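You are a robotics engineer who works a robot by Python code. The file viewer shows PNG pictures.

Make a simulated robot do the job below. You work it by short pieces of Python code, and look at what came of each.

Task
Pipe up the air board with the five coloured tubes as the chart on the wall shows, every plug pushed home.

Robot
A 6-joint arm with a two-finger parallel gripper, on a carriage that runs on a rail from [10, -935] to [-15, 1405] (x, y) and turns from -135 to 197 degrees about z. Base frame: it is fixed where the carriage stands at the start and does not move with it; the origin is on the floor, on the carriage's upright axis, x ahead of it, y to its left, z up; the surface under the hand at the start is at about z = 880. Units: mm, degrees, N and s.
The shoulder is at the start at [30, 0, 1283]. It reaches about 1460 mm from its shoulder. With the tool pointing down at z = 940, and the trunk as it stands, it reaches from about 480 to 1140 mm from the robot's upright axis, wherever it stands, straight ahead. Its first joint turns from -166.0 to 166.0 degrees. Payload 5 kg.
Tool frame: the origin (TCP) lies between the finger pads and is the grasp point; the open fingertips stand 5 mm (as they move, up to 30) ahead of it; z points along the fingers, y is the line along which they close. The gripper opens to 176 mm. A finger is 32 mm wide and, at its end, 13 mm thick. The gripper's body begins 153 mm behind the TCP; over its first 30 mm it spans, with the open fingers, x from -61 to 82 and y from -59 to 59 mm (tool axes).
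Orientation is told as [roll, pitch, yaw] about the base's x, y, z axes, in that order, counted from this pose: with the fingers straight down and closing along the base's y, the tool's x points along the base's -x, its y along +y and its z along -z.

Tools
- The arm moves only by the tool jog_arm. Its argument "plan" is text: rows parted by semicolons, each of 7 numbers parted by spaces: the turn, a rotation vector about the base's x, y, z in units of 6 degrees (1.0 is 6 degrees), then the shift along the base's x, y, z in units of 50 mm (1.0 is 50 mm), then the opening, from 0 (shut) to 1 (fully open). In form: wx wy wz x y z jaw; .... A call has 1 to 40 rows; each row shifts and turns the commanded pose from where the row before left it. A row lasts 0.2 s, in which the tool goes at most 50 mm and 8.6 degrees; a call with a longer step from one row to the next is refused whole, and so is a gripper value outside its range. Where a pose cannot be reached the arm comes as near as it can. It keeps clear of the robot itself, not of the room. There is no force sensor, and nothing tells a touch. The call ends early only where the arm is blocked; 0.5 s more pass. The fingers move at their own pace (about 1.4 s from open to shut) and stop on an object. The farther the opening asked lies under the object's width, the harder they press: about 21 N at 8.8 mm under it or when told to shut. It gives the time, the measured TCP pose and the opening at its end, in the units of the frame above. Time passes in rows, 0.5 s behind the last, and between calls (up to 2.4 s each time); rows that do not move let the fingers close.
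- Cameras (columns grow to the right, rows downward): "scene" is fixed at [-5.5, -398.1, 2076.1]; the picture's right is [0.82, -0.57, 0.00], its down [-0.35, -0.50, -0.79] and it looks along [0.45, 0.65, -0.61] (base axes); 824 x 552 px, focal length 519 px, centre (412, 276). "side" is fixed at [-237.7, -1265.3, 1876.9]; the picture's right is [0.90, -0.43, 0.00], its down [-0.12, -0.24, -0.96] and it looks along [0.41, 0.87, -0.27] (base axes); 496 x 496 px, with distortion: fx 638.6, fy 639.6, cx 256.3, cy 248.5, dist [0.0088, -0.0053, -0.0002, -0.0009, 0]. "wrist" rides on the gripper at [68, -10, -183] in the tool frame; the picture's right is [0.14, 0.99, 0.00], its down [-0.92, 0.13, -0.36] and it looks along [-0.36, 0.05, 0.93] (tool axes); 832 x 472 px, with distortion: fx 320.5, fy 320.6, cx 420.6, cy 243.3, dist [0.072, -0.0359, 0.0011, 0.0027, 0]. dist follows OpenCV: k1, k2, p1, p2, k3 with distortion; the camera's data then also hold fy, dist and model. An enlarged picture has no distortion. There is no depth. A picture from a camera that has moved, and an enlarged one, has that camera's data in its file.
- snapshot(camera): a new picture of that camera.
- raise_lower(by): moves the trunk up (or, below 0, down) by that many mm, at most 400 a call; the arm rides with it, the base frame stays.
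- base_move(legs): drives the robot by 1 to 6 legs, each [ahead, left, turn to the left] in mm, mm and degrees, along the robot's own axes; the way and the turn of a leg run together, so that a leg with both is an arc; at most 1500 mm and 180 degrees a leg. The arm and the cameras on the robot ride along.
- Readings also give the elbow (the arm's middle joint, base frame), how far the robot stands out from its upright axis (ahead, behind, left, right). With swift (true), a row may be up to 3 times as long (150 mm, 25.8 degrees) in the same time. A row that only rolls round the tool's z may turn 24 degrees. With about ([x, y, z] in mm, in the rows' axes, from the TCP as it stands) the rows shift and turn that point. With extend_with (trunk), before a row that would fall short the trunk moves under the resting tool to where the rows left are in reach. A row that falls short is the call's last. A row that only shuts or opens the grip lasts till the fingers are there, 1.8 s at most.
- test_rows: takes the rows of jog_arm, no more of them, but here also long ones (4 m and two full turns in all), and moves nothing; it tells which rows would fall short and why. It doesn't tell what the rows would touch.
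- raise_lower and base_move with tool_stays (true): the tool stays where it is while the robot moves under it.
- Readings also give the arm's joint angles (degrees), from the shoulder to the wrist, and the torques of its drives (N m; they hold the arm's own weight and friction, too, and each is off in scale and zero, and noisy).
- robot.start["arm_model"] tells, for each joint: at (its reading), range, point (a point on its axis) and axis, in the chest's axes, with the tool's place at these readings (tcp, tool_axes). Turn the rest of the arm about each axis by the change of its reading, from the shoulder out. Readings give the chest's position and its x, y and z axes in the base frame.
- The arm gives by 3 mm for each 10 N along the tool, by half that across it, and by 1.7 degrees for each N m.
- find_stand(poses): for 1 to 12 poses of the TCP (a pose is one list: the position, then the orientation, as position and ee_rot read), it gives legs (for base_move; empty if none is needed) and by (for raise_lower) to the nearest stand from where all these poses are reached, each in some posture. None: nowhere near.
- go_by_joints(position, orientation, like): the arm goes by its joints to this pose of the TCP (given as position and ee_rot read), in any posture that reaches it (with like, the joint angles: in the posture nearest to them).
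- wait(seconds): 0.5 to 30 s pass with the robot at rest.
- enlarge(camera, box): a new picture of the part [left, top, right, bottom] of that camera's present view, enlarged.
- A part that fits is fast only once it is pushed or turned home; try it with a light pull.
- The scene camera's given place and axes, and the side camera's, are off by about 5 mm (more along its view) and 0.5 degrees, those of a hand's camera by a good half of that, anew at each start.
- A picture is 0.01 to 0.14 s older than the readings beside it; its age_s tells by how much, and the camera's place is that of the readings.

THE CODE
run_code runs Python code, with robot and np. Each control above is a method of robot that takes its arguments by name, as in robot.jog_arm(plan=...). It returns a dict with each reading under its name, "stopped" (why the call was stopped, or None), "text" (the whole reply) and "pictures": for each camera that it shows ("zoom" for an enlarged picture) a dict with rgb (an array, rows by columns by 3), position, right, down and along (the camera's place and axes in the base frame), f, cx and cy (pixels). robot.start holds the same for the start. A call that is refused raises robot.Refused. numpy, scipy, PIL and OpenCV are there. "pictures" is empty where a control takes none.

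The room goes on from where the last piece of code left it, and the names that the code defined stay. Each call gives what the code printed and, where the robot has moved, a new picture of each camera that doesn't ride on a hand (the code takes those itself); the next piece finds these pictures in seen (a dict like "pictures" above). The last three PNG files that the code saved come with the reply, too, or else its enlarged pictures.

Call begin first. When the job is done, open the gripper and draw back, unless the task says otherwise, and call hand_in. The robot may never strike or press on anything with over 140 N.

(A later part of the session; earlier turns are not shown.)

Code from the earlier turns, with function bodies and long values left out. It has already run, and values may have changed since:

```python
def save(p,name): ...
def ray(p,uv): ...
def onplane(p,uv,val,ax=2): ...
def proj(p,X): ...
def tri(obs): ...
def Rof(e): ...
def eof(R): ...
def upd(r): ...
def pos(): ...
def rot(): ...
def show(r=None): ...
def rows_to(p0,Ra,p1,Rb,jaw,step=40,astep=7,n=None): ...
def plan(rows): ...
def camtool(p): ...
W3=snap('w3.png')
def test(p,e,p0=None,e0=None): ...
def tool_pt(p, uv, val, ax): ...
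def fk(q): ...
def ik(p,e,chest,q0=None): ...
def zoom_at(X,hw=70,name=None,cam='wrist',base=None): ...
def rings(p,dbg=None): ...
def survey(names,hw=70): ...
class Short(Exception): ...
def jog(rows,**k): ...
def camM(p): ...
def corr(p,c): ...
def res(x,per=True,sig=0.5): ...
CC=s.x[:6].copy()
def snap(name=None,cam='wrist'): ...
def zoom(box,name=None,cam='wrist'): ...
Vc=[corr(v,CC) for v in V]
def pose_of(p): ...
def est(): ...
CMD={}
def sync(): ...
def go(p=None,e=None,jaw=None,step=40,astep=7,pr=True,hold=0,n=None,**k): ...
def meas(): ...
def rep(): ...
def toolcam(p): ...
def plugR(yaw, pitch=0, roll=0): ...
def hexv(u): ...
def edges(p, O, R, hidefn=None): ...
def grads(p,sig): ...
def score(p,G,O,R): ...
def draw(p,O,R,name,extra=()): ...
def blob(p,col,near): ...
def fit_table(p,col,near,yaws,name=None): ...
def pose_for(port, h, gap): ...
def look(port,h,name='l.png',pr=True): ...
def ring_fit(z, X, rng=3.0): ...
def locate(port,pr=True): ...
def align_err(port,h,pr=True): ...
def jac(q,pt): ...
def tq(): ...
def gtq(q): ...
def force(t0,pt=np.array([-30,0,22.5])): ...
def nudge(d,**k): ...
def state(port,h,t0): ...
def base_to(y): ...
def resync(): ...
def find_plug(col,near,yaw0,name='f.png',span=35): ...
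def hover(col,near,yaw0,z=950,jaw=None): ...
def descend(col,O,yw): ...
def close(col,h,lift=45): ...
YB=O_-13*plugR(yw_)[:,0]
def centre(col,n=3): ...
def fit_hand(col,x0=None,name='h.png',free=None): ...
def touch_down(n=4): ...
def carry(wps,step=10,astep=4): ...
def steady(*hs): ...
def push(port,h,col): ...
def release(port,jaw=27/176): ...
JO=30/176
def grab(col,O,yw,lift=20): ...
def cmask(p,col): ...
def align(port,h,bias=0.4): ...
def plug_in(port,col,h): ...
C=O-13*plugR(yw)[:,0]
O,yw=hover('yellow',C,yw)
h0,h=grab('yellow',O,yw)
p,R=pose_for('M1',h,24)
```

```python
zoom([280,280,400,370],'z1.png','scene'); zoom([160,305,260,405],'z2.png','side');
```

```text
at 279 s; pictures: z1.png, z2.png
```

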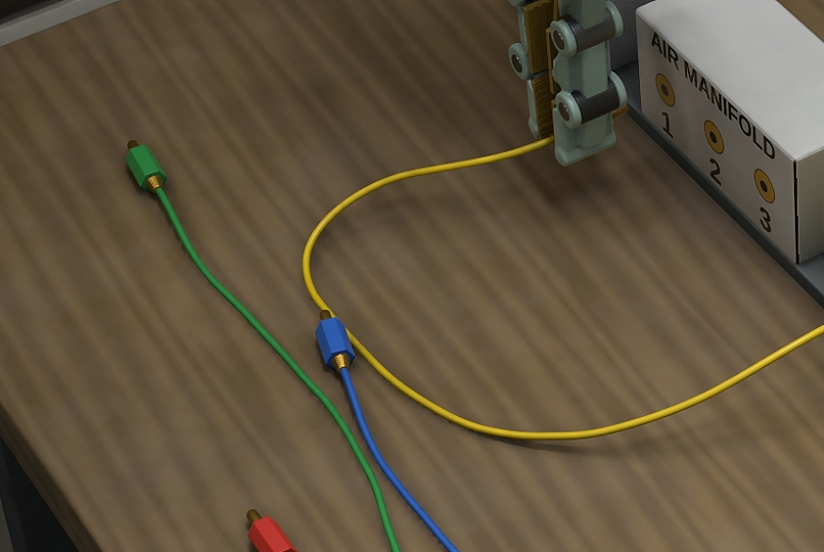

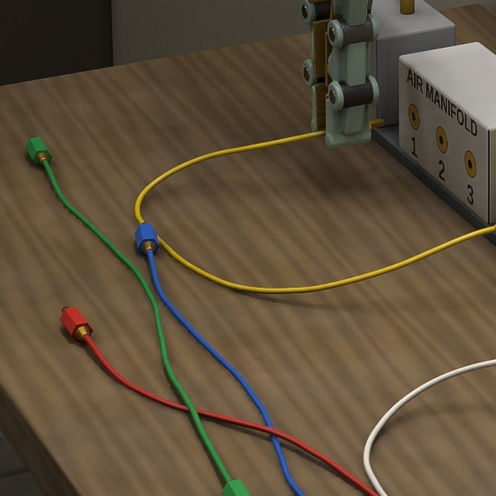

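```python
carry([([625,810,1010],0),([650,900,1025],10),([650,950,1025],15),([640,860,1010],0),([628,803,990],0)])
p,R=pose_for('M1',h,13); go(p,R,step=6,hold=2)
zoom([280,260,420,370],'z1.png','scene'); snap('w.png');
```

```text
[625, 810, 1010] 0 open 15.8
[650, 900, 1025] 10 open 15.8
[650, 950, 1025] 15 open 15.8
[640, 860, 1010] 0 open 15.8
[628, 803, 990] 0 open 15.8
t 290.4 at [625.18 802.94 950.15] [-0.4  -0.12  0.74] err [-2.36  0.97 -1.57] [-0.4  -0.12  0.17] open 15.8 tq [-0.98, -46.84, -0.79, -14.41, 0.05, -0.32, -0.21]
at 290 s; pictures: scene, side, z1.png, w.png
```

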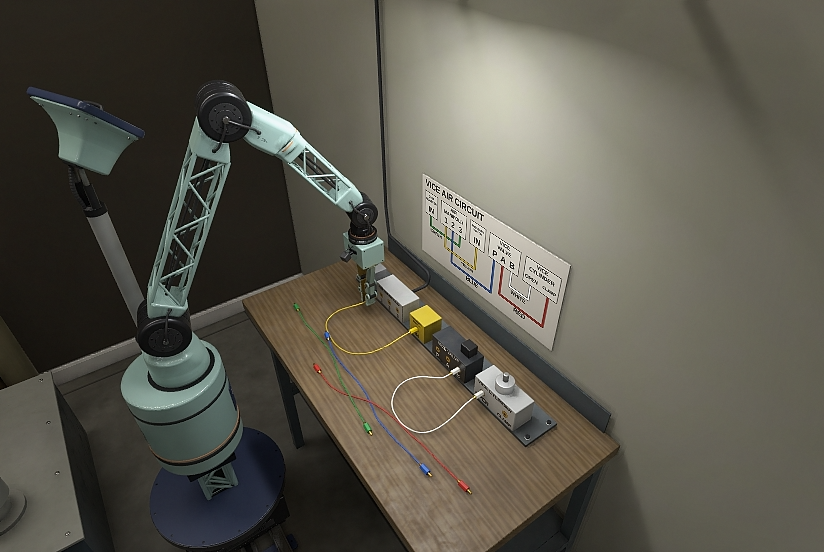

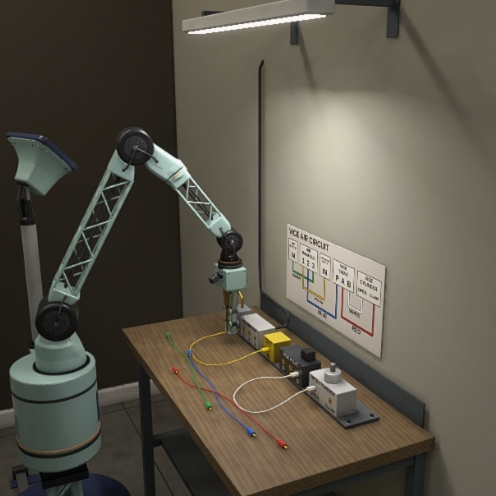

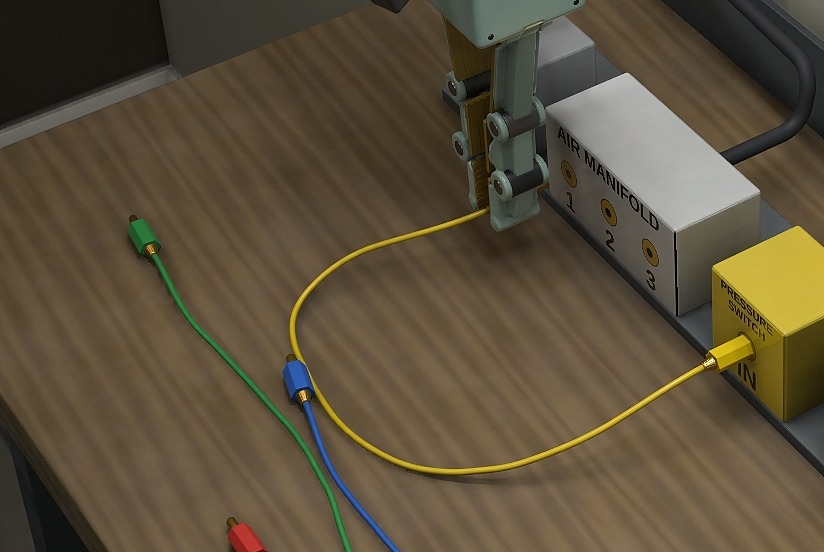

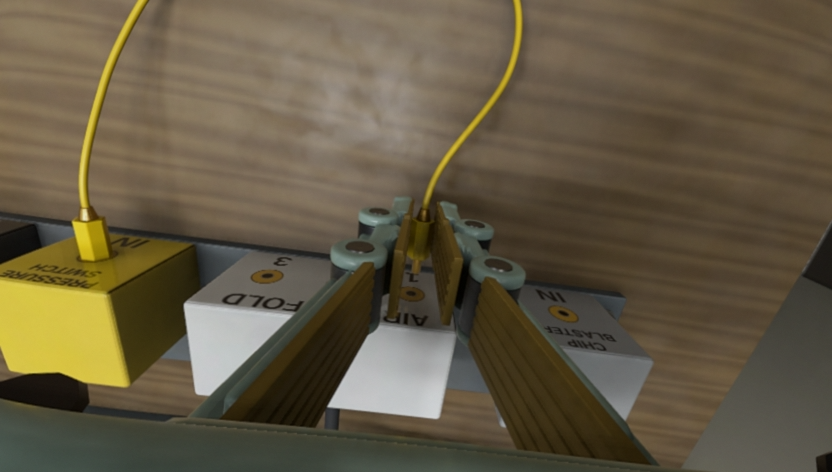

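```python
h2=fit_hand('yellow',np.r_[h[0][:3],0,0,0],None); h=steady(h,h2)
e=align('M1',h); ok=False
if abs(e[1])<0.9 and abs(e[2])<0.9: ok=push('M1',h,'yellow')
print(ok)
if ok:
    release('M1')
    go([520,760,1040],[0,0,0],jaw=JO,step=20,hold=1)
    w=snap('w.png'); zoom_at([450,750,885],100,'z1.png')
```

```text
in hand: front [-22.85   0.11  21.73] tip [-36.85   0.13  21.79] yaw,pitch,roll [0.09 0.23 0.31] score 72.9
ports used ['CHIP', 'M1', 'M3'] res [-0.1  0.5  0.3 -0.1 -0.1 -0.3] vision-readings [0.11 0.14 0.28]
tip - port (along, left, up) [-15.2    1.09  -1.18] axis deg [0.1  0.13] TCP-cmd [-2.25  1.11 -1.28]
ports used ['CHIP', 'M1', 'M3'] res [ 0.   0.3  0.3 -0.1 -0.2 -0.1] vision-readings [-0.29  0.26  0.47]
tip - port (along, left, up) [-8.22 -0.08  0.13] axis deg [0.09 0.16] TCP-cmd [-1.48  1.03 -1.26]
tip - port (along, left, up) [-5.11 -0.38  0.02] axis deg [0.05 0.02] TCP-cmd [-1.53  0.72 -1.47]
tip - port (along, left, up) [-1.28  0.01  1.15] axis deg [0.02 0.06] TCP-cmd [-0.72  0.91 -0.59]
tip - port (along, left, up) [-2.14  0.56  0.96] axis deg [ 0.1  -0.37] TCP-cmd [-0.7   1.3  -0.05]
tip [-0.68  0.7  -0.21] F [ 0.5  0.3 -0.3] P-cmd [-1.3   1.38 -1.32] e [-0.    0.22  0.71] open 15.8
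tip [ 1.44  0.64 -0.18] F [ 0.   0.1 -0.1] P-cmd [-1.18  1.3  -1.29] e [0.03 0.22 0.7 ] open 15.8
tip [3.25 0.18 0.05] F [0.7 2.5 3.2] P-cmd [-1.27  1.07 -0.89] e [-0.11  0.48  0.44] open 15.8
tip [ 4.47  0.27 -0.08] F [ 3.5  4.4 -0.4] P-cmd [-2.06  1.28 -1.04] e [-0.24  0.45  0.31] open 15.8
tip [ 6.31  0.12 -0.1 ] F [ 3.   3.4 -0.7] P-cmd [-2.21  0.98 -1.05] e [-0.08  0.46  0.44] open 15.8
tip [ 7.64  0.02 -0.12] F [ 4.6  2.3 -0.7] P-cmd [-2.84  0.82 -1.02] e [-0.01  0.55  0.49] open 15.8
tip [ 8.5   0.19 -0.09] F [ 7.3  3.  -0.9] P-cmd [-3.99  1.08 -0.98] e [-0.17  0.55  0.41] open 15.8
tip [ 9.66  0.11 -0.1 ] F [10.6  3.4  0.9] P-cmd [-4.68  1.   -0.75] e [-0.09  0.93  0.37] open 15.8
tip [13.12  0.07 -0.1 ] F [8.7 1.5 1.1] P-cmd [-3.29  0.87 -0.87] e [-0.03  0.74  0.5 ] open 15.8
tip [14.09  0.1  -0.14] F [ 9.8  2.6 -1.1] P-cmd [-3.81  0.94 -0.9 ] e [-0.11  0.77  0.47] open 15.8
tip [14.08  0.14 -0.13] F [14.   5.9 -1.5] P-cmd [-5.3   1.12 -0.85] e [-0.25  0.83  0.31] open 15.8
tip [14.15  0.1  -0.28] F [18.7  4.6  1.2] P-cmd [-6.57  0.92 -0.74] e [-0.07  1.24  0.44] open 15.8
in hand: front [-22.75   0.21  21.72] tip [-36.74   0.28  21.89] yaw,pitch,roll [0.28 0.71 0.94] score 68.5
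tip depth with refit [14.03  0.28 -0.35]
True
t 308.7 at [ 519.28  757.73 1037.8 ] [-0.09 -0.26  0.03] err [-0.72 -2.27 -2.2 ] [-0.09 -0.26  0.03] open 29.6 tq [-1.52, -33.16, -1.16, -16.07, 0.04, -0.31, -0.1]
at 309 s; pictures: scene, side, r0.png, w.png, z1.png
```

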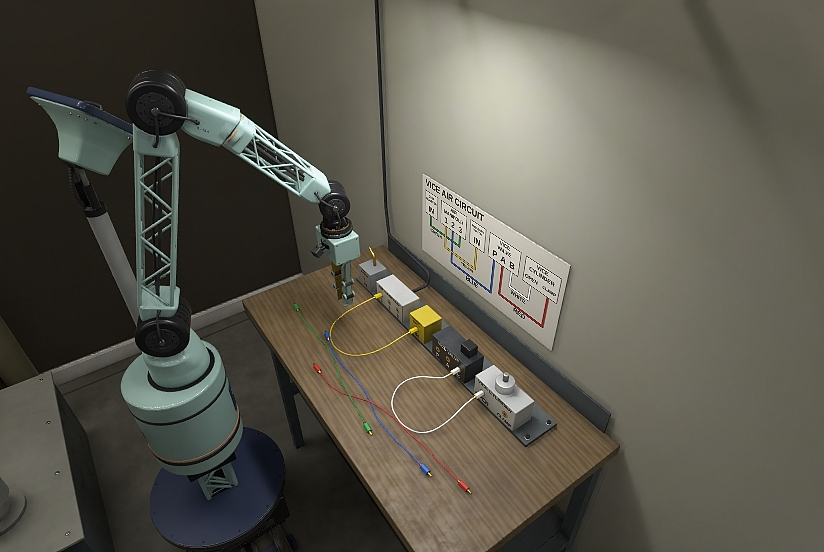

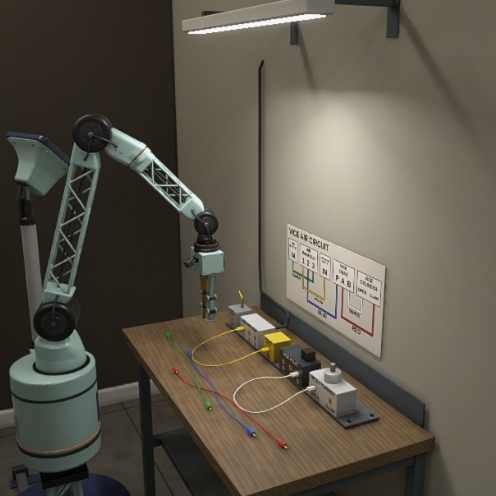

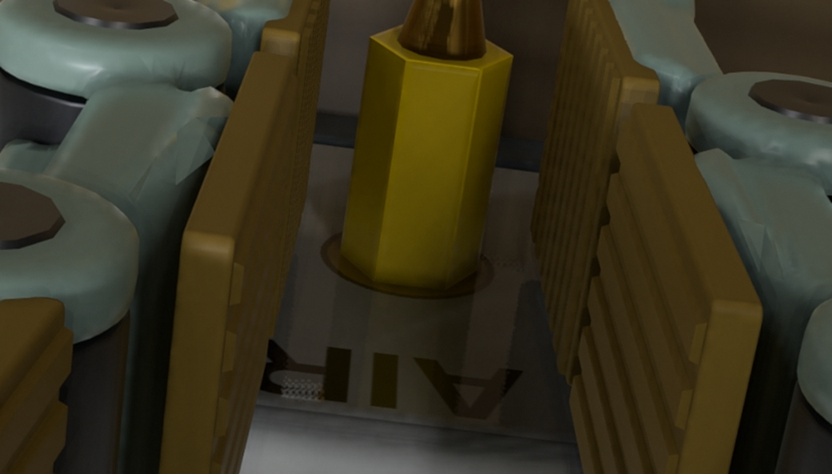

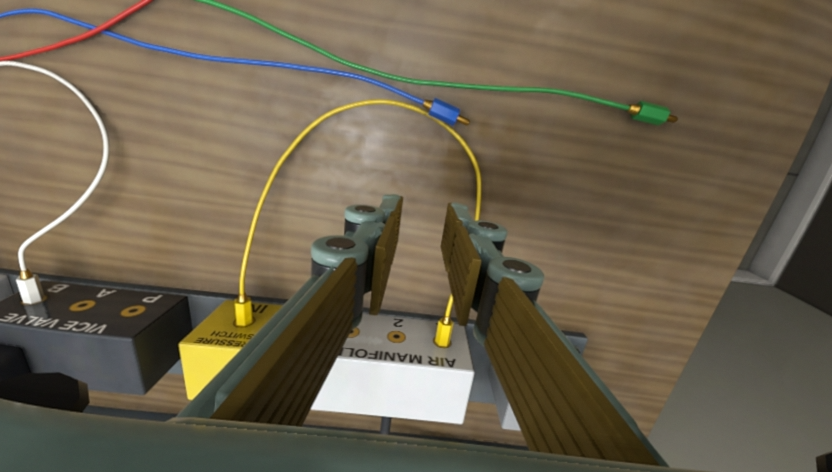

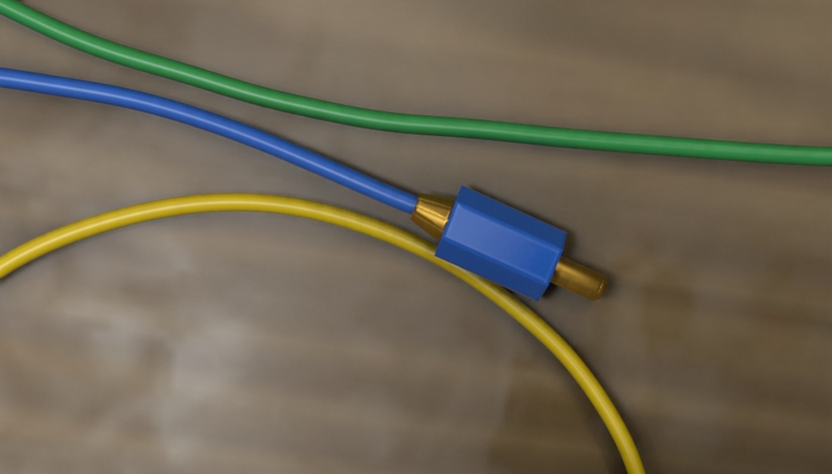

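```python
go([520,700,1040],[0,0,-60],step=20,pr=False)
base_to(420)
print(test([430,207,909],[0,0,-95])); print(test([432,30,909],[0,0,-90]))
go([432,207,1030],[0,0,-90],jaw=JO,step=20,pr=False)
O,yw=find_plug('blue',(429.5,197.9),-90,span=30); C=O-13*plugR(yw)[:,0]
O,yw=hover('blue',C,yw)
h0,h=grab('blue',O,yw,lift=15)
```

```text
base [-5.0, 405.3, -1.0]
every row is in reach
every row is in reach
blue front [431.54 185.96 887.3 ] yaw -85.2 roll 2.9
t 321.4 at [429.77 207.47 949.15] [  0.01  -0.06 -85.41] err [ 0.06 -0.42 -0.85] [-0.05 -0.02 -0.19] open 29.6 tq [-2.26, -32.63, -1.01, -11.73, -0.16, -0.35, -0.13]
blue front [431.07 185.42 887.3 ] yaw -85.4 roll 1.6
t 324.6 at [427.29 207.69 909.63] [ -0.01  -0.1  -85.49] err [-0.95 -0.27 -0.04] [-0.1 -0.  -0.1] open 29.6 tq [-1.74, -35.4, -0.88, -10.05, -0.12, -0.27, -0.07]
in hand: front [-21.96   1.55  20.88] tip [-35.96   1.54  20.84] yaw,pitch,roll [-0.06 -0.2   0.08] score 103.6
in hand: front [-22.63  -0.75  22.44] tip [-36.62  -0.64  22.69] yaw,pitch,roll [0.45 1.01 0.77] score 91.6
in hand: front [-22.15  -0.89  20.91] tip [-36.15  -1.03  21.04] yaw,pitch,roll [-0.59  0.54  0.15] score 95.3
in hand: front [-21.79   0.08  21.72] tip [-35.79   0.09  21.71] yaw,pitch,roll [ 0.06 -0.07  1.5 ] score 95.0
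t 327.1 at [429.34 206.99 909.11] [  0.07  -0.01 -85.43] err [ 1.12 -0.23  0.53] [-0.   -0.07  0.16] open 29.6 tq [-1.85, -35.0, -0.97, -9.8, -0.1, -0.23, -0.09]
z 908.9 F [-0.2 -0.2 -3.5] 29.4
in hand: front [-21.65   0.49  20.4 ] tip [-35.65   0.54  20.49] yaw,pitch,roll [0.19 0.35 0.56] score 99.2
t 330.0 at [427.93 206.64 924.25] [  0.11  -0.1  -85.47] err [-0.29 -0.58  1.37] [-0.09 -0.12  0.12] open 15.8 tq [-1.08, -33.3, -0.68, -10.82, -0.01, -0.26, -0.15]
in hand: front [-22.05   0.07  21.37] tip [-36.05   0.06  21.58] yaw,pitch,roll [ -0.04   0.89 -13.14] score 73.4
at 330 s; pictures: scene, side, f.png, h0.png, h1.png
```

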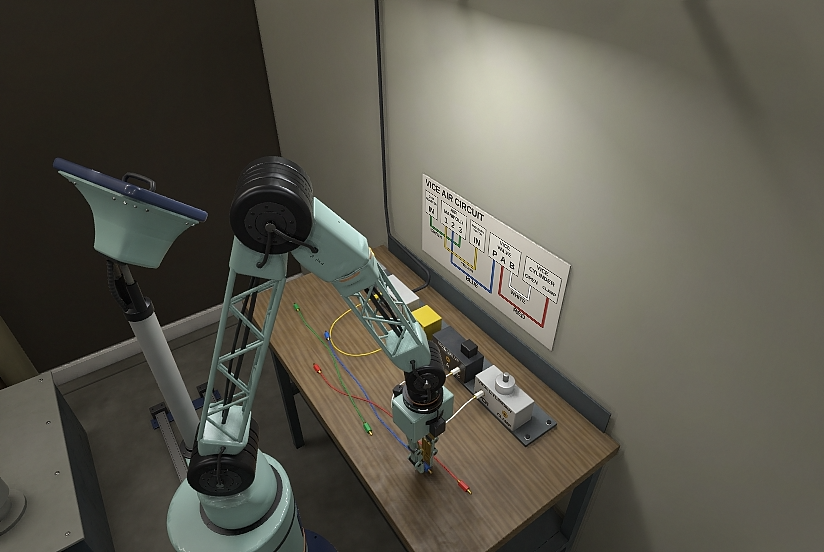

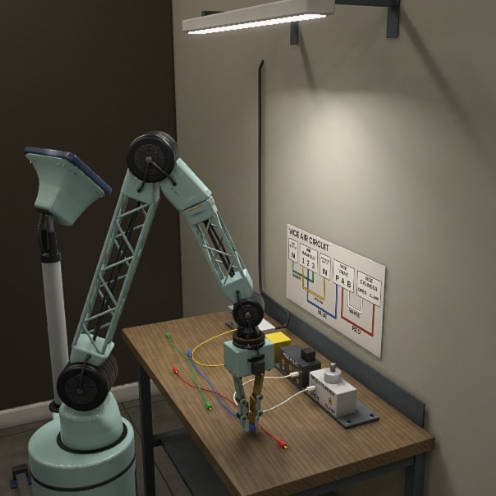

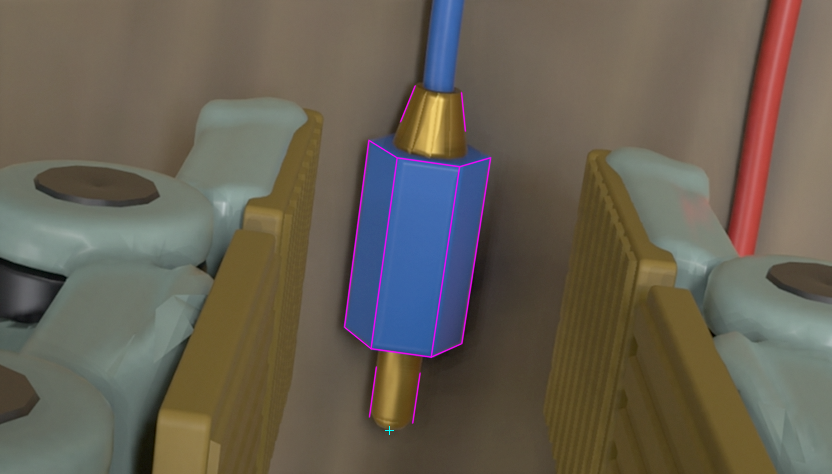

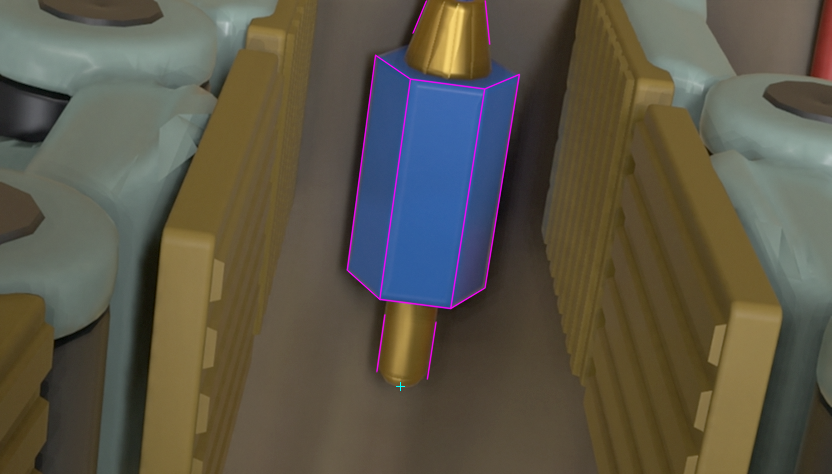

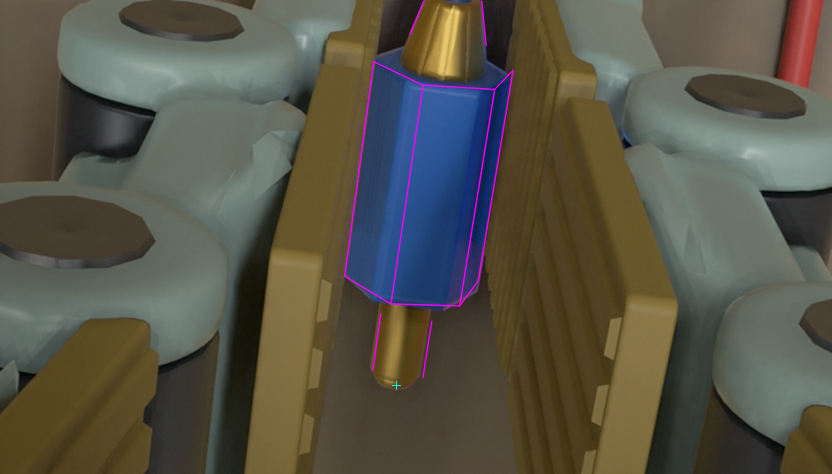

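```python
zb=CMD['p'][2]
carry([([430,150,zb],-88),([431,95,zb],-90),([432,42,zb],-90)],step=6)
zoom([280,290,440,450],'z1.png','scene');
```

```text
[430, 150, np.float64(922.8788129393179)] -88 open 15.8
[431, 95, np.float64(922.8788129393179)] -90 open 15.8
[432, 42, np.float64(922.8788129393179)] -90 open 15.8
at 337 s; pictures: scene, side, z1.png
```

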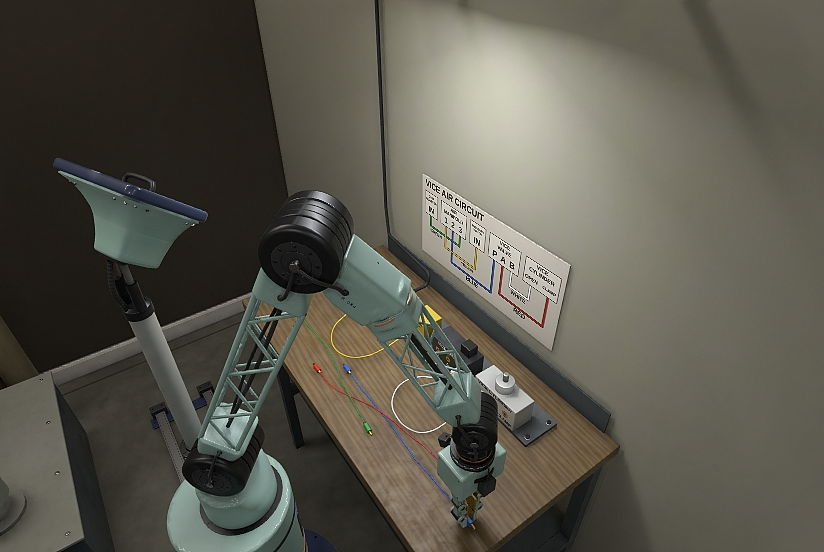

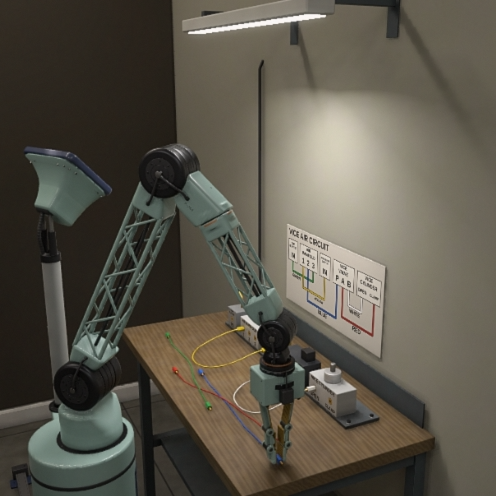

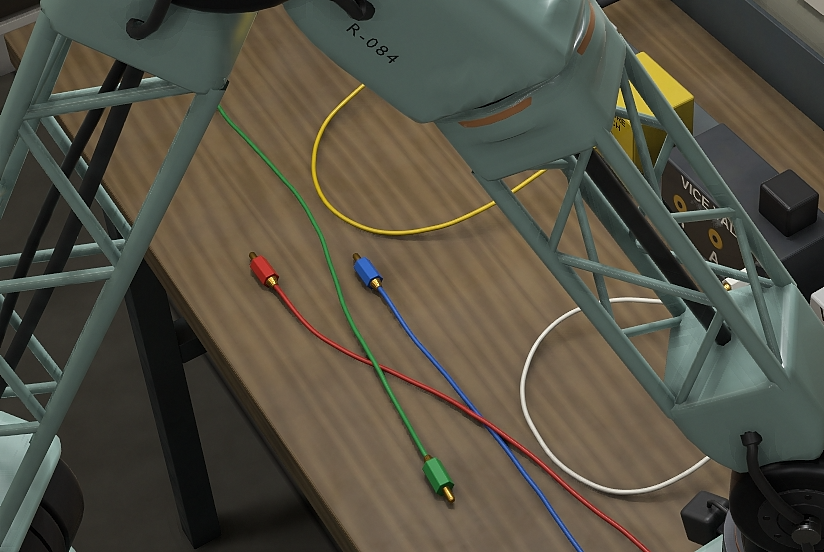

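```python
def set_down():
    z=meas()[0][2]; go(CMD['p']+[0,0,909.6-z],step=3,hold=1)
    P,R=meas(); go(jaw=JO,hold=2,pr=False); go(CMD['p']+[0,0,115],step=12,pr=False); return P+R@[-9,0,0]
BA=set_down(); print(BA)
go([460,200,1030],[0,0,-90],step=20,pr=False)
base_to(670)
print(test([376,398,909],[0,0,-95]))
go([378,398,1030],[0,0,-95],jaw=JO,step=20,pr=False)
O,yw=find_plug('green',(374.4,388.6),-98,span=30); C=O-13*plugR(yw)[:,0]
O,yw=hover('green',C,yw)
h0,h=grab('green',O,yw,lift=20)
```

```text
t 338.0 at [433.07  41.11 911.66] [  0.06  -0.16 -89.89] err [ 1.07 -0.89 -0.05] [-0.16 -0.06  0.11] open 15.8 tq [-0.88, -42.45, -0.64, -11.54, 0.07, -0.39, -0.17]
[433.09  32.11 911.69]
base [-9.6, 670.2, -0.6]
every row is in reach
green front [372.72 374.67 887.3 ] yaw -95.3 roll 2.2
t 353.6 at [374.78 396.65 950.33] [ -0.03  -0.1  -95.35] err [0.   0.07 0.33] [-0.1   0.04 -0.01] open 29.3 tq [-1.48, -32.36, -0.87, -10.98, -0.13, -0.34, -0.07]
green front [372.32 374.63 887.3 ] yaw -95.4 roll 0.9
t 356.7 at [373.83 397.26 909.96] [ -0.01  -0.08 -95.35] err [-1.05  1.02  0.67] [-0.08  0.02  0.08] open 29.3 tq [-1.04, -34.5, -0.36, -9.96, 0.09, -0.32, -0.14]
in hand: front [-22.91  -0.36  21.81] tip [-36.91  -0.36  21.9 ] yaw,pitch,roll [ 0.03  0.38 -0.04] score 82.7
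in hand: front [-22.02   0.03  21.42] tip [-36.02   0.09  21.58] yaw,pitch,roll [0.25 0.65 0.57] score 83.1
t 357.6 at [375.24 396.14 908.99] [  0.05  -0.02 -95.35] err [0.81 0.77 0.43] [-0.03 -0.04  0.04] open 29.3 tq [-1.75, -33.58, -0.29, -9.23, -0.19, -0.33, -0.12]
z 908.9 F [ 0.1 -0.5 -6.4] 29.3
in hand: front [-22.01   0.01  21.3 ] tip [-36.     0.07  21.43] yaw,pitch,roll [0.23 0.5  0.58] score 82.9
t 360.6 at [375.38 396.63 928.5 ] [ -0.09   0.03 -95.36] err [0.94 1.26 0.63] [0.04 0.08 0.03] open 16.0 tq [-0.81, -34.39, -0.72, -10.71, 0.06, -0.35, -0.17]
in hand: front [-22.37   0.25  21.35] tip [-36.37   0.29  21.36] yaw,pitch,roll [0.13 0.04 3.92] score 65.5
at 361 s; pictures: scene, side, f.png, h0.png, h1.png
```

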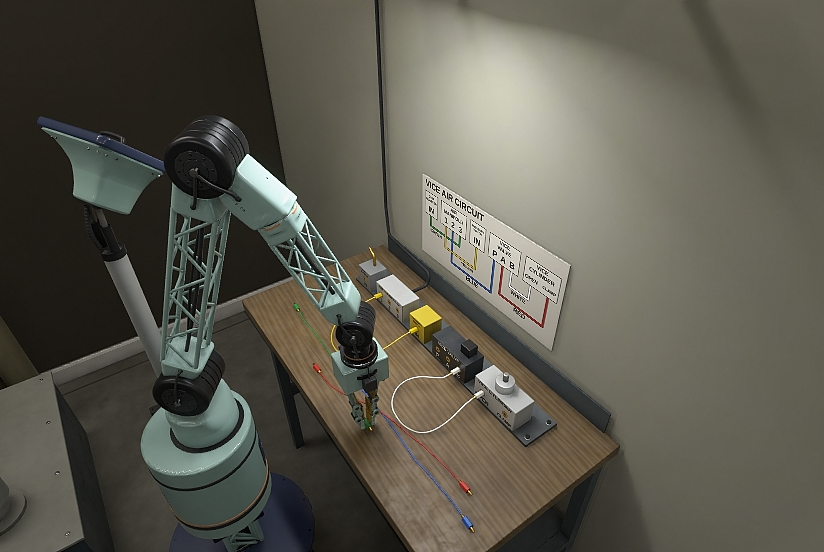

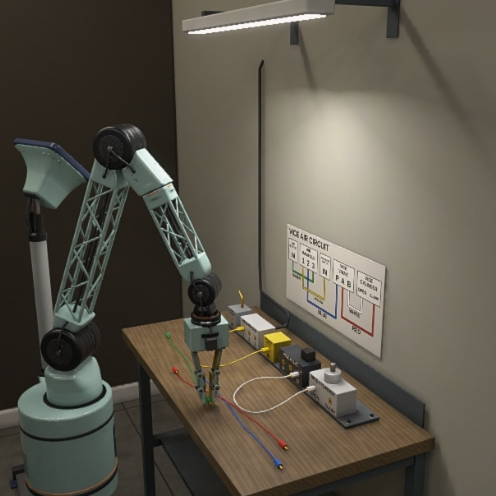

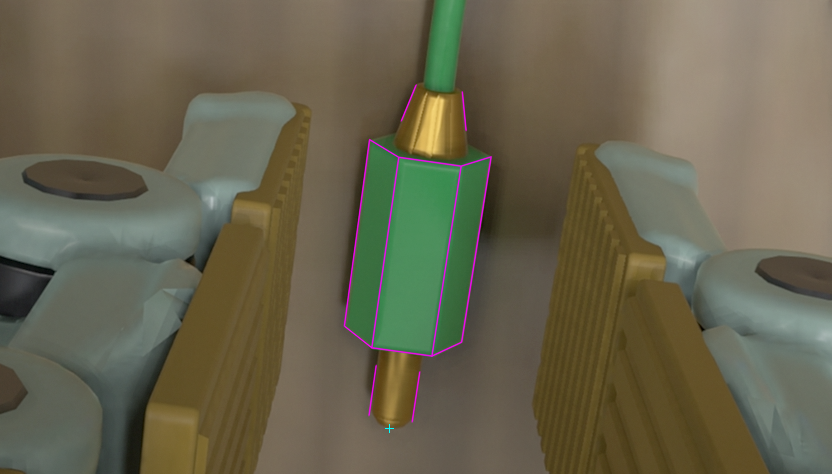

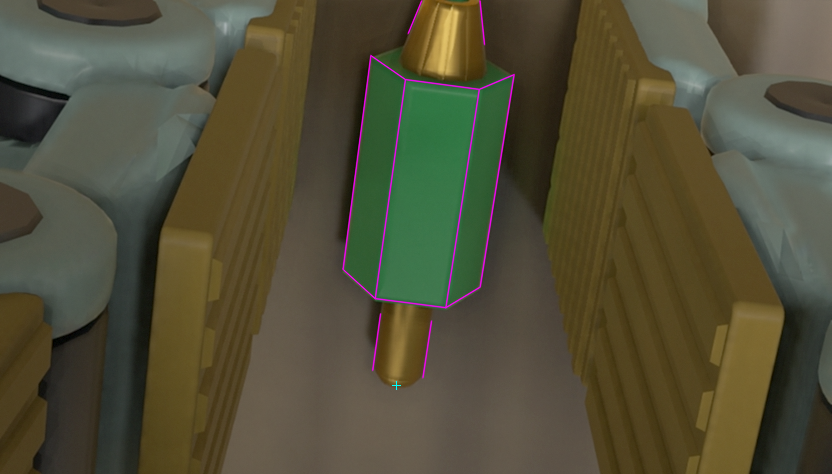

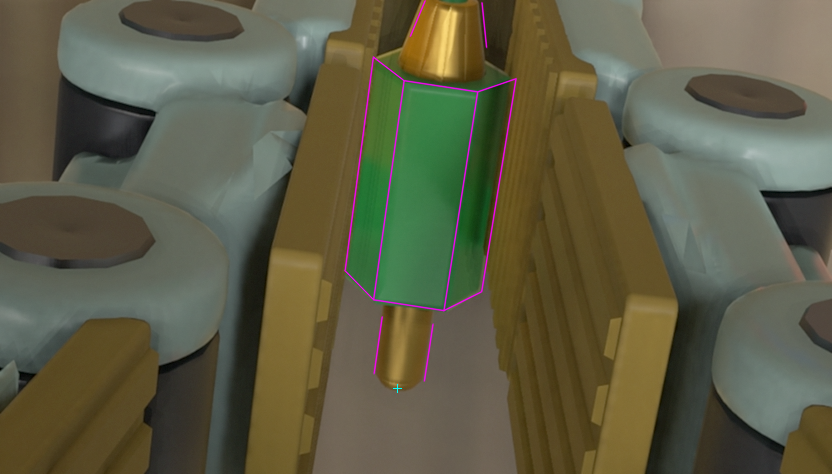

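```python
carry([([385,410,1000],-95),([420,470,1090],-85),([500,570,1130],-55),([590,680,1090],-15),([612,702,1000],0)])
p,R=pose_for('M3',h,24); go(p,R,step=7,hold=2)
snap('w.png');
```

```text
[385, 410, 1000] -95 open 16.0
[420, 470, 1090] -85 open 16.0
[500, 570, 1130] -55 open 16.0
[590, 680, 1090] -15 open 16.0
[612, 702, 1000] 0 open 16.0
t 376.6 at [617.21 699.95 952.61] [-0.22 -0.05  0.28] err [-0.6  -1.17  1.1 ] [-0.22 -0.06 -0.29] open 16.0 tq [-1.25, -45.41, -0.47, -13.47, 0.0, -0.34, -0.08]
at 377 s; pictures: scene, side, w.png
```

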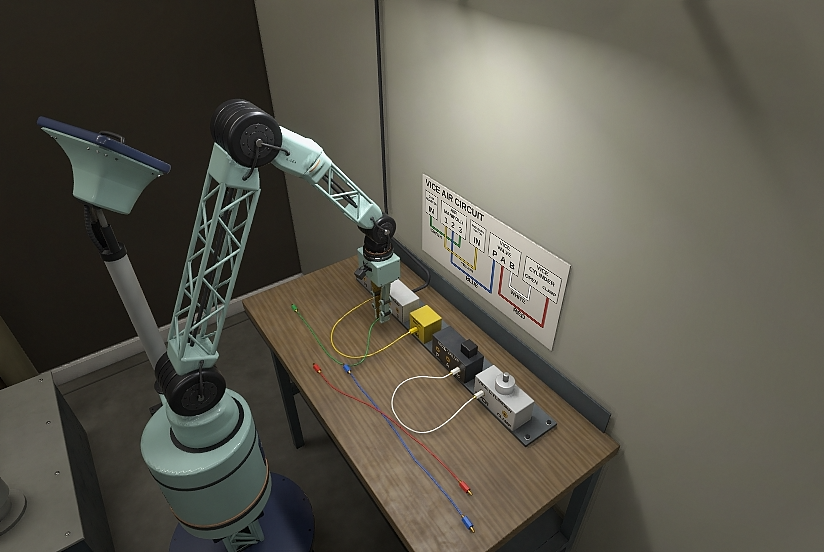

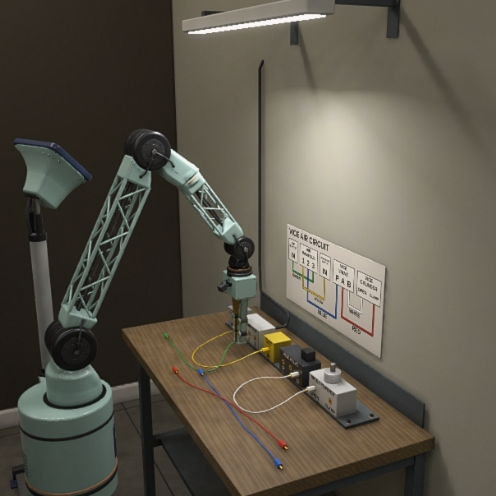

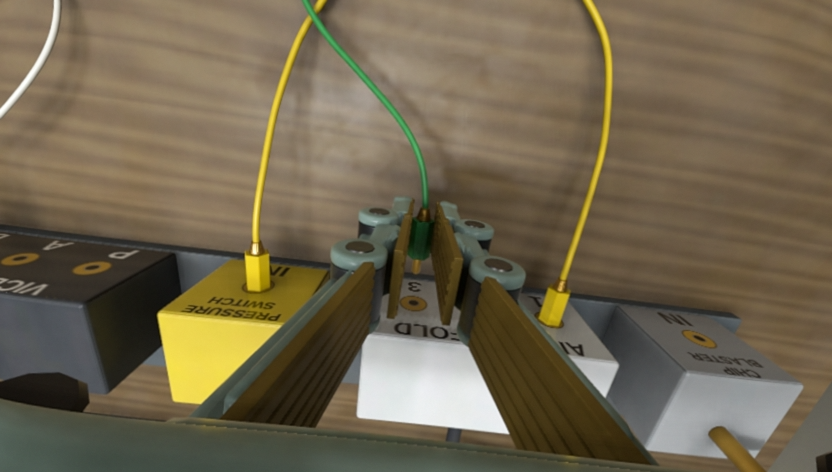

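```python
h,ok=plug_in('M3','green',h)
if ok: release('M3'); zoom([280,260,440,400],'z1.png','scene')
```

```text
t 377.3 at [617.22 700.02 952.7 ] [-0.21 -0.04  0.28] err [-0.58 -1.1   1.19] [-0.21 -0.04 -0.29] open 16.0 tq [-1.18, -44.53, -0.4, -14.28, 0.01, -0.22, -0.11]
in hand: front [-22.4    0.16  21.43] tip [-36.4    0.19  21.58] yaw,pitch,roll [0.14 0.64 1.53] score 72.4
ports used ['CHIP', 'M3', 'P'] res [-0.1  0.3  0.1 -0.1  0.  -0.1] vision-readings [ 0.29  0.02 -0.12]
tip - port (along, left, up) [-24.27  -1.43   0.99] axis deg [-0.36  0.04] TCP-cmd [-0.29 -1.08  1.07]
ports used ['CHIP', 'M3', 'P'] res [-0.2  0.   0.4  0.1 -0.1  0. ] vision-readings [0.54 0.45 0.11]
tip - port (along, left, up) [-9.47 -0.43 -0.08] axis deg [-0.36  0.11] TCP-cmd [-0.78 -1.53  0.43]
tip - port (along, left, up) [-4.75  0.74 -0.18] axis deg [ 0.15 -0.01] TCP-cmd [-0.49 -0.99  0.07]
tip - port (along, left, up) [-1.58  0.46  0.24] axis deg [0.09 0.  ] TCP-cmd [-0.07 -0.76  0.14]
tip [0.11 0.84 1.45] F [-0.  -0.2 -1.1] P-cmd [-0.39 -0.43  1.35] e [-0.16  0.01  0.69] open 16.0
tip [2.37 0.31 0.58] F [-0.6 -0.3  1. ] P-cmd [-0.14 -0.96  0.46] e [-0.15 -0.03  0.7 ] open 16.0
tip [ 3.29 -0.22 -0.06] F [ 1.5 -2.8  1.3] P-cmd [-1.14 -1.69 -0.06] e [0.01 0.16 0.89] open 15.3
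tip [ 4.54 -0.1  -0.12] F [2.4 0.  2.3] P-cmd [-1.88 -1.42 -0.09] e [-0.1   0.2   0.72] open 15.3
tip [ 6.94  0.17 -0.17] F [ 2.5 -1.3  1. ] P-cmd [-1.5  -1.17 -0.18] e [-0.13  0.15  0.77] open 15.3
tip [ 8.   -0.38  0.35] F [ 6.3  1.4 -0.6] P-cmd [-2.42 -1.6   0.37] e [-0.19  0.2   0.61] open 15.3
tip [ 9.05 -0.03 -0.12] F [8.5 1.7 3.4] P-cmd [-3.25 -1.27  0.09] e [-0.18  0.5   0.64] open 15.3
tip [11.32  0.14 -0.22] F [8.7 1.6 2.3] P-cmd [-3.   -1.07 -0.03] e [-0.23  0.47  0.61] open 15.3
tip [13.54  0.09 -0.1 ] F [ 8.3 -0.1  3.8] P-cmd [-2.75 -1.22  0.14] e [-0.13  0.54  0.71] open 15.3
tip [13.69  0.21 -0.42] F [10.9 -0.8  4.6] P-cmd [-4.06 -1.16 -0.12] e [-0.1   0.64  0.77] open 15.3
tip [14.25  0.24 -0.09] F [14.9 -0.3  4.7] P-cmd [-4.96 -1.04  0.28] e [-0.2   0.75  0.68] open 15.3
tip [14.26  0.23 -0.09] F [17.2 -1.3  4.1] P-cmd [-6.44 -1.1   0.3 ] e [-0.16  0.79  0.71] open 15.3
tip [14.45  0.08 -0.12] F [20.6 -1.   0.2] P-cmd [-7.72 -1.28  0.31] e [-0.16  0.85  0.74] open 15.3
in hand: front [-22.42   0.33  21.59] tip [-36.42   0.42  21.58] yaw,pitch,roll [ 0.38 -0.05  2.2 ] score 72.7
tip depth with refit [14.48  0.27 -0.23]
ok True
at 395 s; pictures: scene, side, h1.png, r0.png, z1.png
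```

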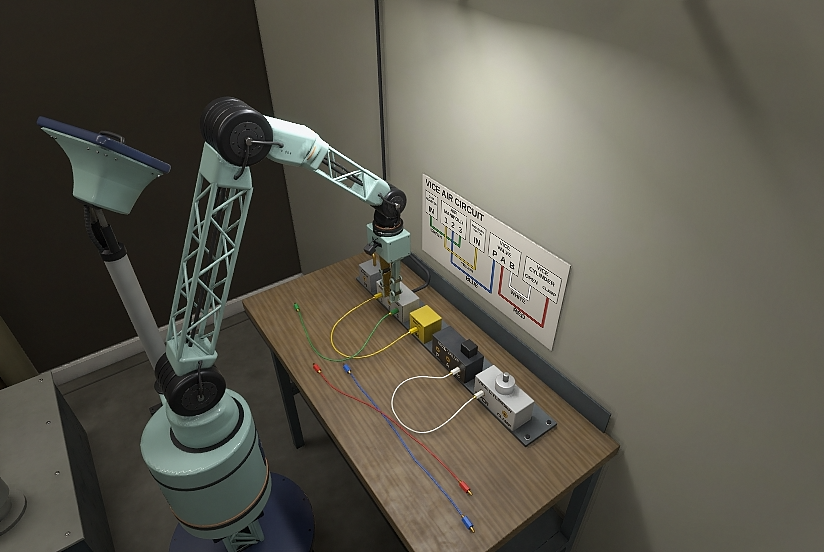

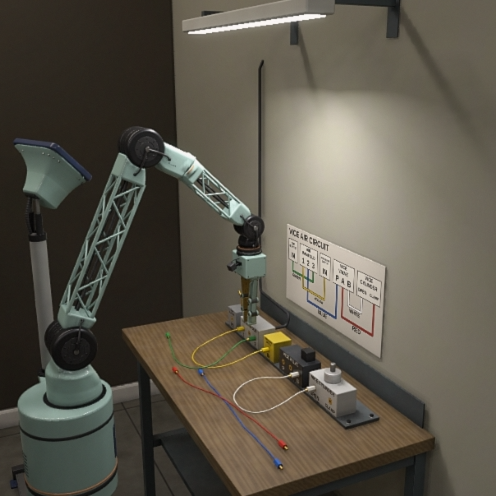

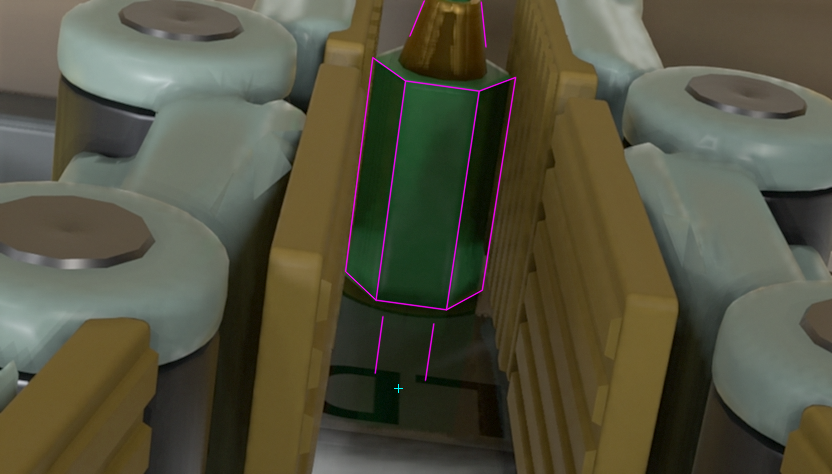

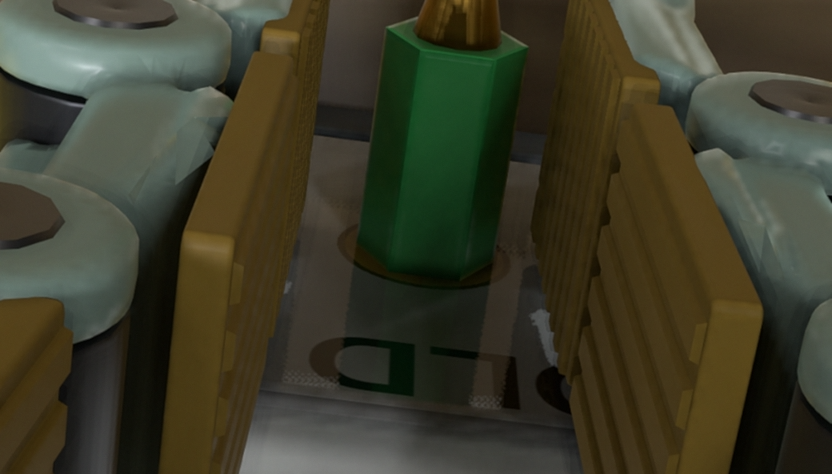

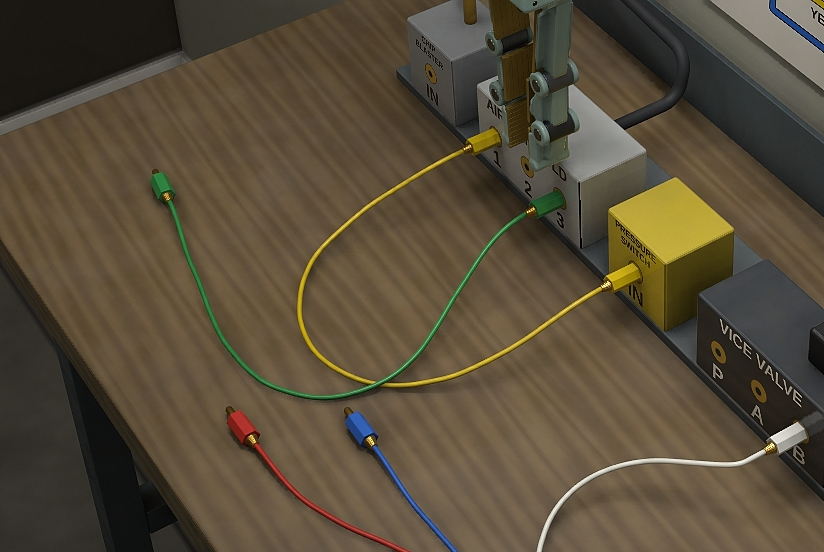

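```python
go([580,680,1040],[0,0,40],step=20,pr=False)
base_to(1140)
print(test([422,948,909],[0,0,72]))
go([424,950,1030],[0,0,72],jaw=JO,step=20,pr=False)
O,yw=find_plug('green',(425,957),72,span=35); C=O-13*plugR(yw)[:,0]
O,yw=hover('green',C,yw)
h0,h=grab('green',O,yw,lift=20)
```

```text
base [-10.8, 1139.9, -0.5]
every row is in reach
green front [427.7  969.78 887.3 ] yaw 81.4 roll 3.2
t 408.1 at [423.24 948.62 950.76] [-0.03  0.04 81.38] err [-1.17  0.59  0.76] [-0.04 -0.03 -0.02] open 29.9 tq [-1.67, -32.97, -0.84, -11.47, -0.1, -0.29, -0.04]
green front [428.01 970.56 887.3 ] yaw 81.2 roll 3.5
t 411.0 at [424.21 949.04 910.55] [-0.03  0.02 81.31] err [-1.57 -0.07  0.14] [-0.02 -0.03  0.07] open 29.9 tq [-1.06, -35.3, -0.56, -9.81, -0.15, -0.28, -0.01]
in hand: front [-20.15  -0.12  21.67] tip [-34.14  -0.18  21.4 ] yaw,pitch,roll [-0.25 -1.07  0.21] score 91.6
in hand: front [-22.13   0.79  22.21] tip [-36.13   0.85  22.05] yaw,pitch,roll [ 0.24 -0.66  0.36] score 88.4
in hand: front [-21.47  -0.38  21.94] tip [-35.47  -0.34  22.21] yaw,pitch,roll [0.17 1.12 1.05] score 90.2
in hand: front [-22.39   0.18  20.71] tip [-36.39   0.19  20.87] yaw,pitch,roll [0.07 0.67 0.95] score 90.4
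t 413.7 at [424.21 946.89 909.26] [-0.12 -0.06 81.33] err [-0.95 -0.04  1.24] [ 0.05 -0.13 -0.08] open 29.9 tq [-1.32, -34.59, -0.28, -9.04, -0.31, -0.33, -0.06]
z 909.3 F [-0.1  0.4  0.7] 29.9
z 909.3 F [ 1.   0.2 -2.5] 29.9
z 909.2 F [-1.3  2.1 -3.4] 29.5
in hand: front [-22.72   0.01  21.07] tip [-36.72  -0.03  20.88] yaw,pitch,roll [-0.17 -0.8   0.18] score 92.1
t 417.6 at [423.84 948.59 926.14] [-0.15  0.03 81.39] err [-1.32  1.66  0.22] [-0.05 -0.14 -0.02] open 15.4 tq [-1.25, -33.13, -0.56, -10.63, -0.05, -0.39, -0.07]
in hand: front [-22.92  -0.07  21.67] tip [-36.92  -0.06  21.77] yaw,pitch,roll [ 0.04  0.42 -0.26] score 73.8
at 418 s; pictures: scene, side, f.png, h0.png, h1.png
```

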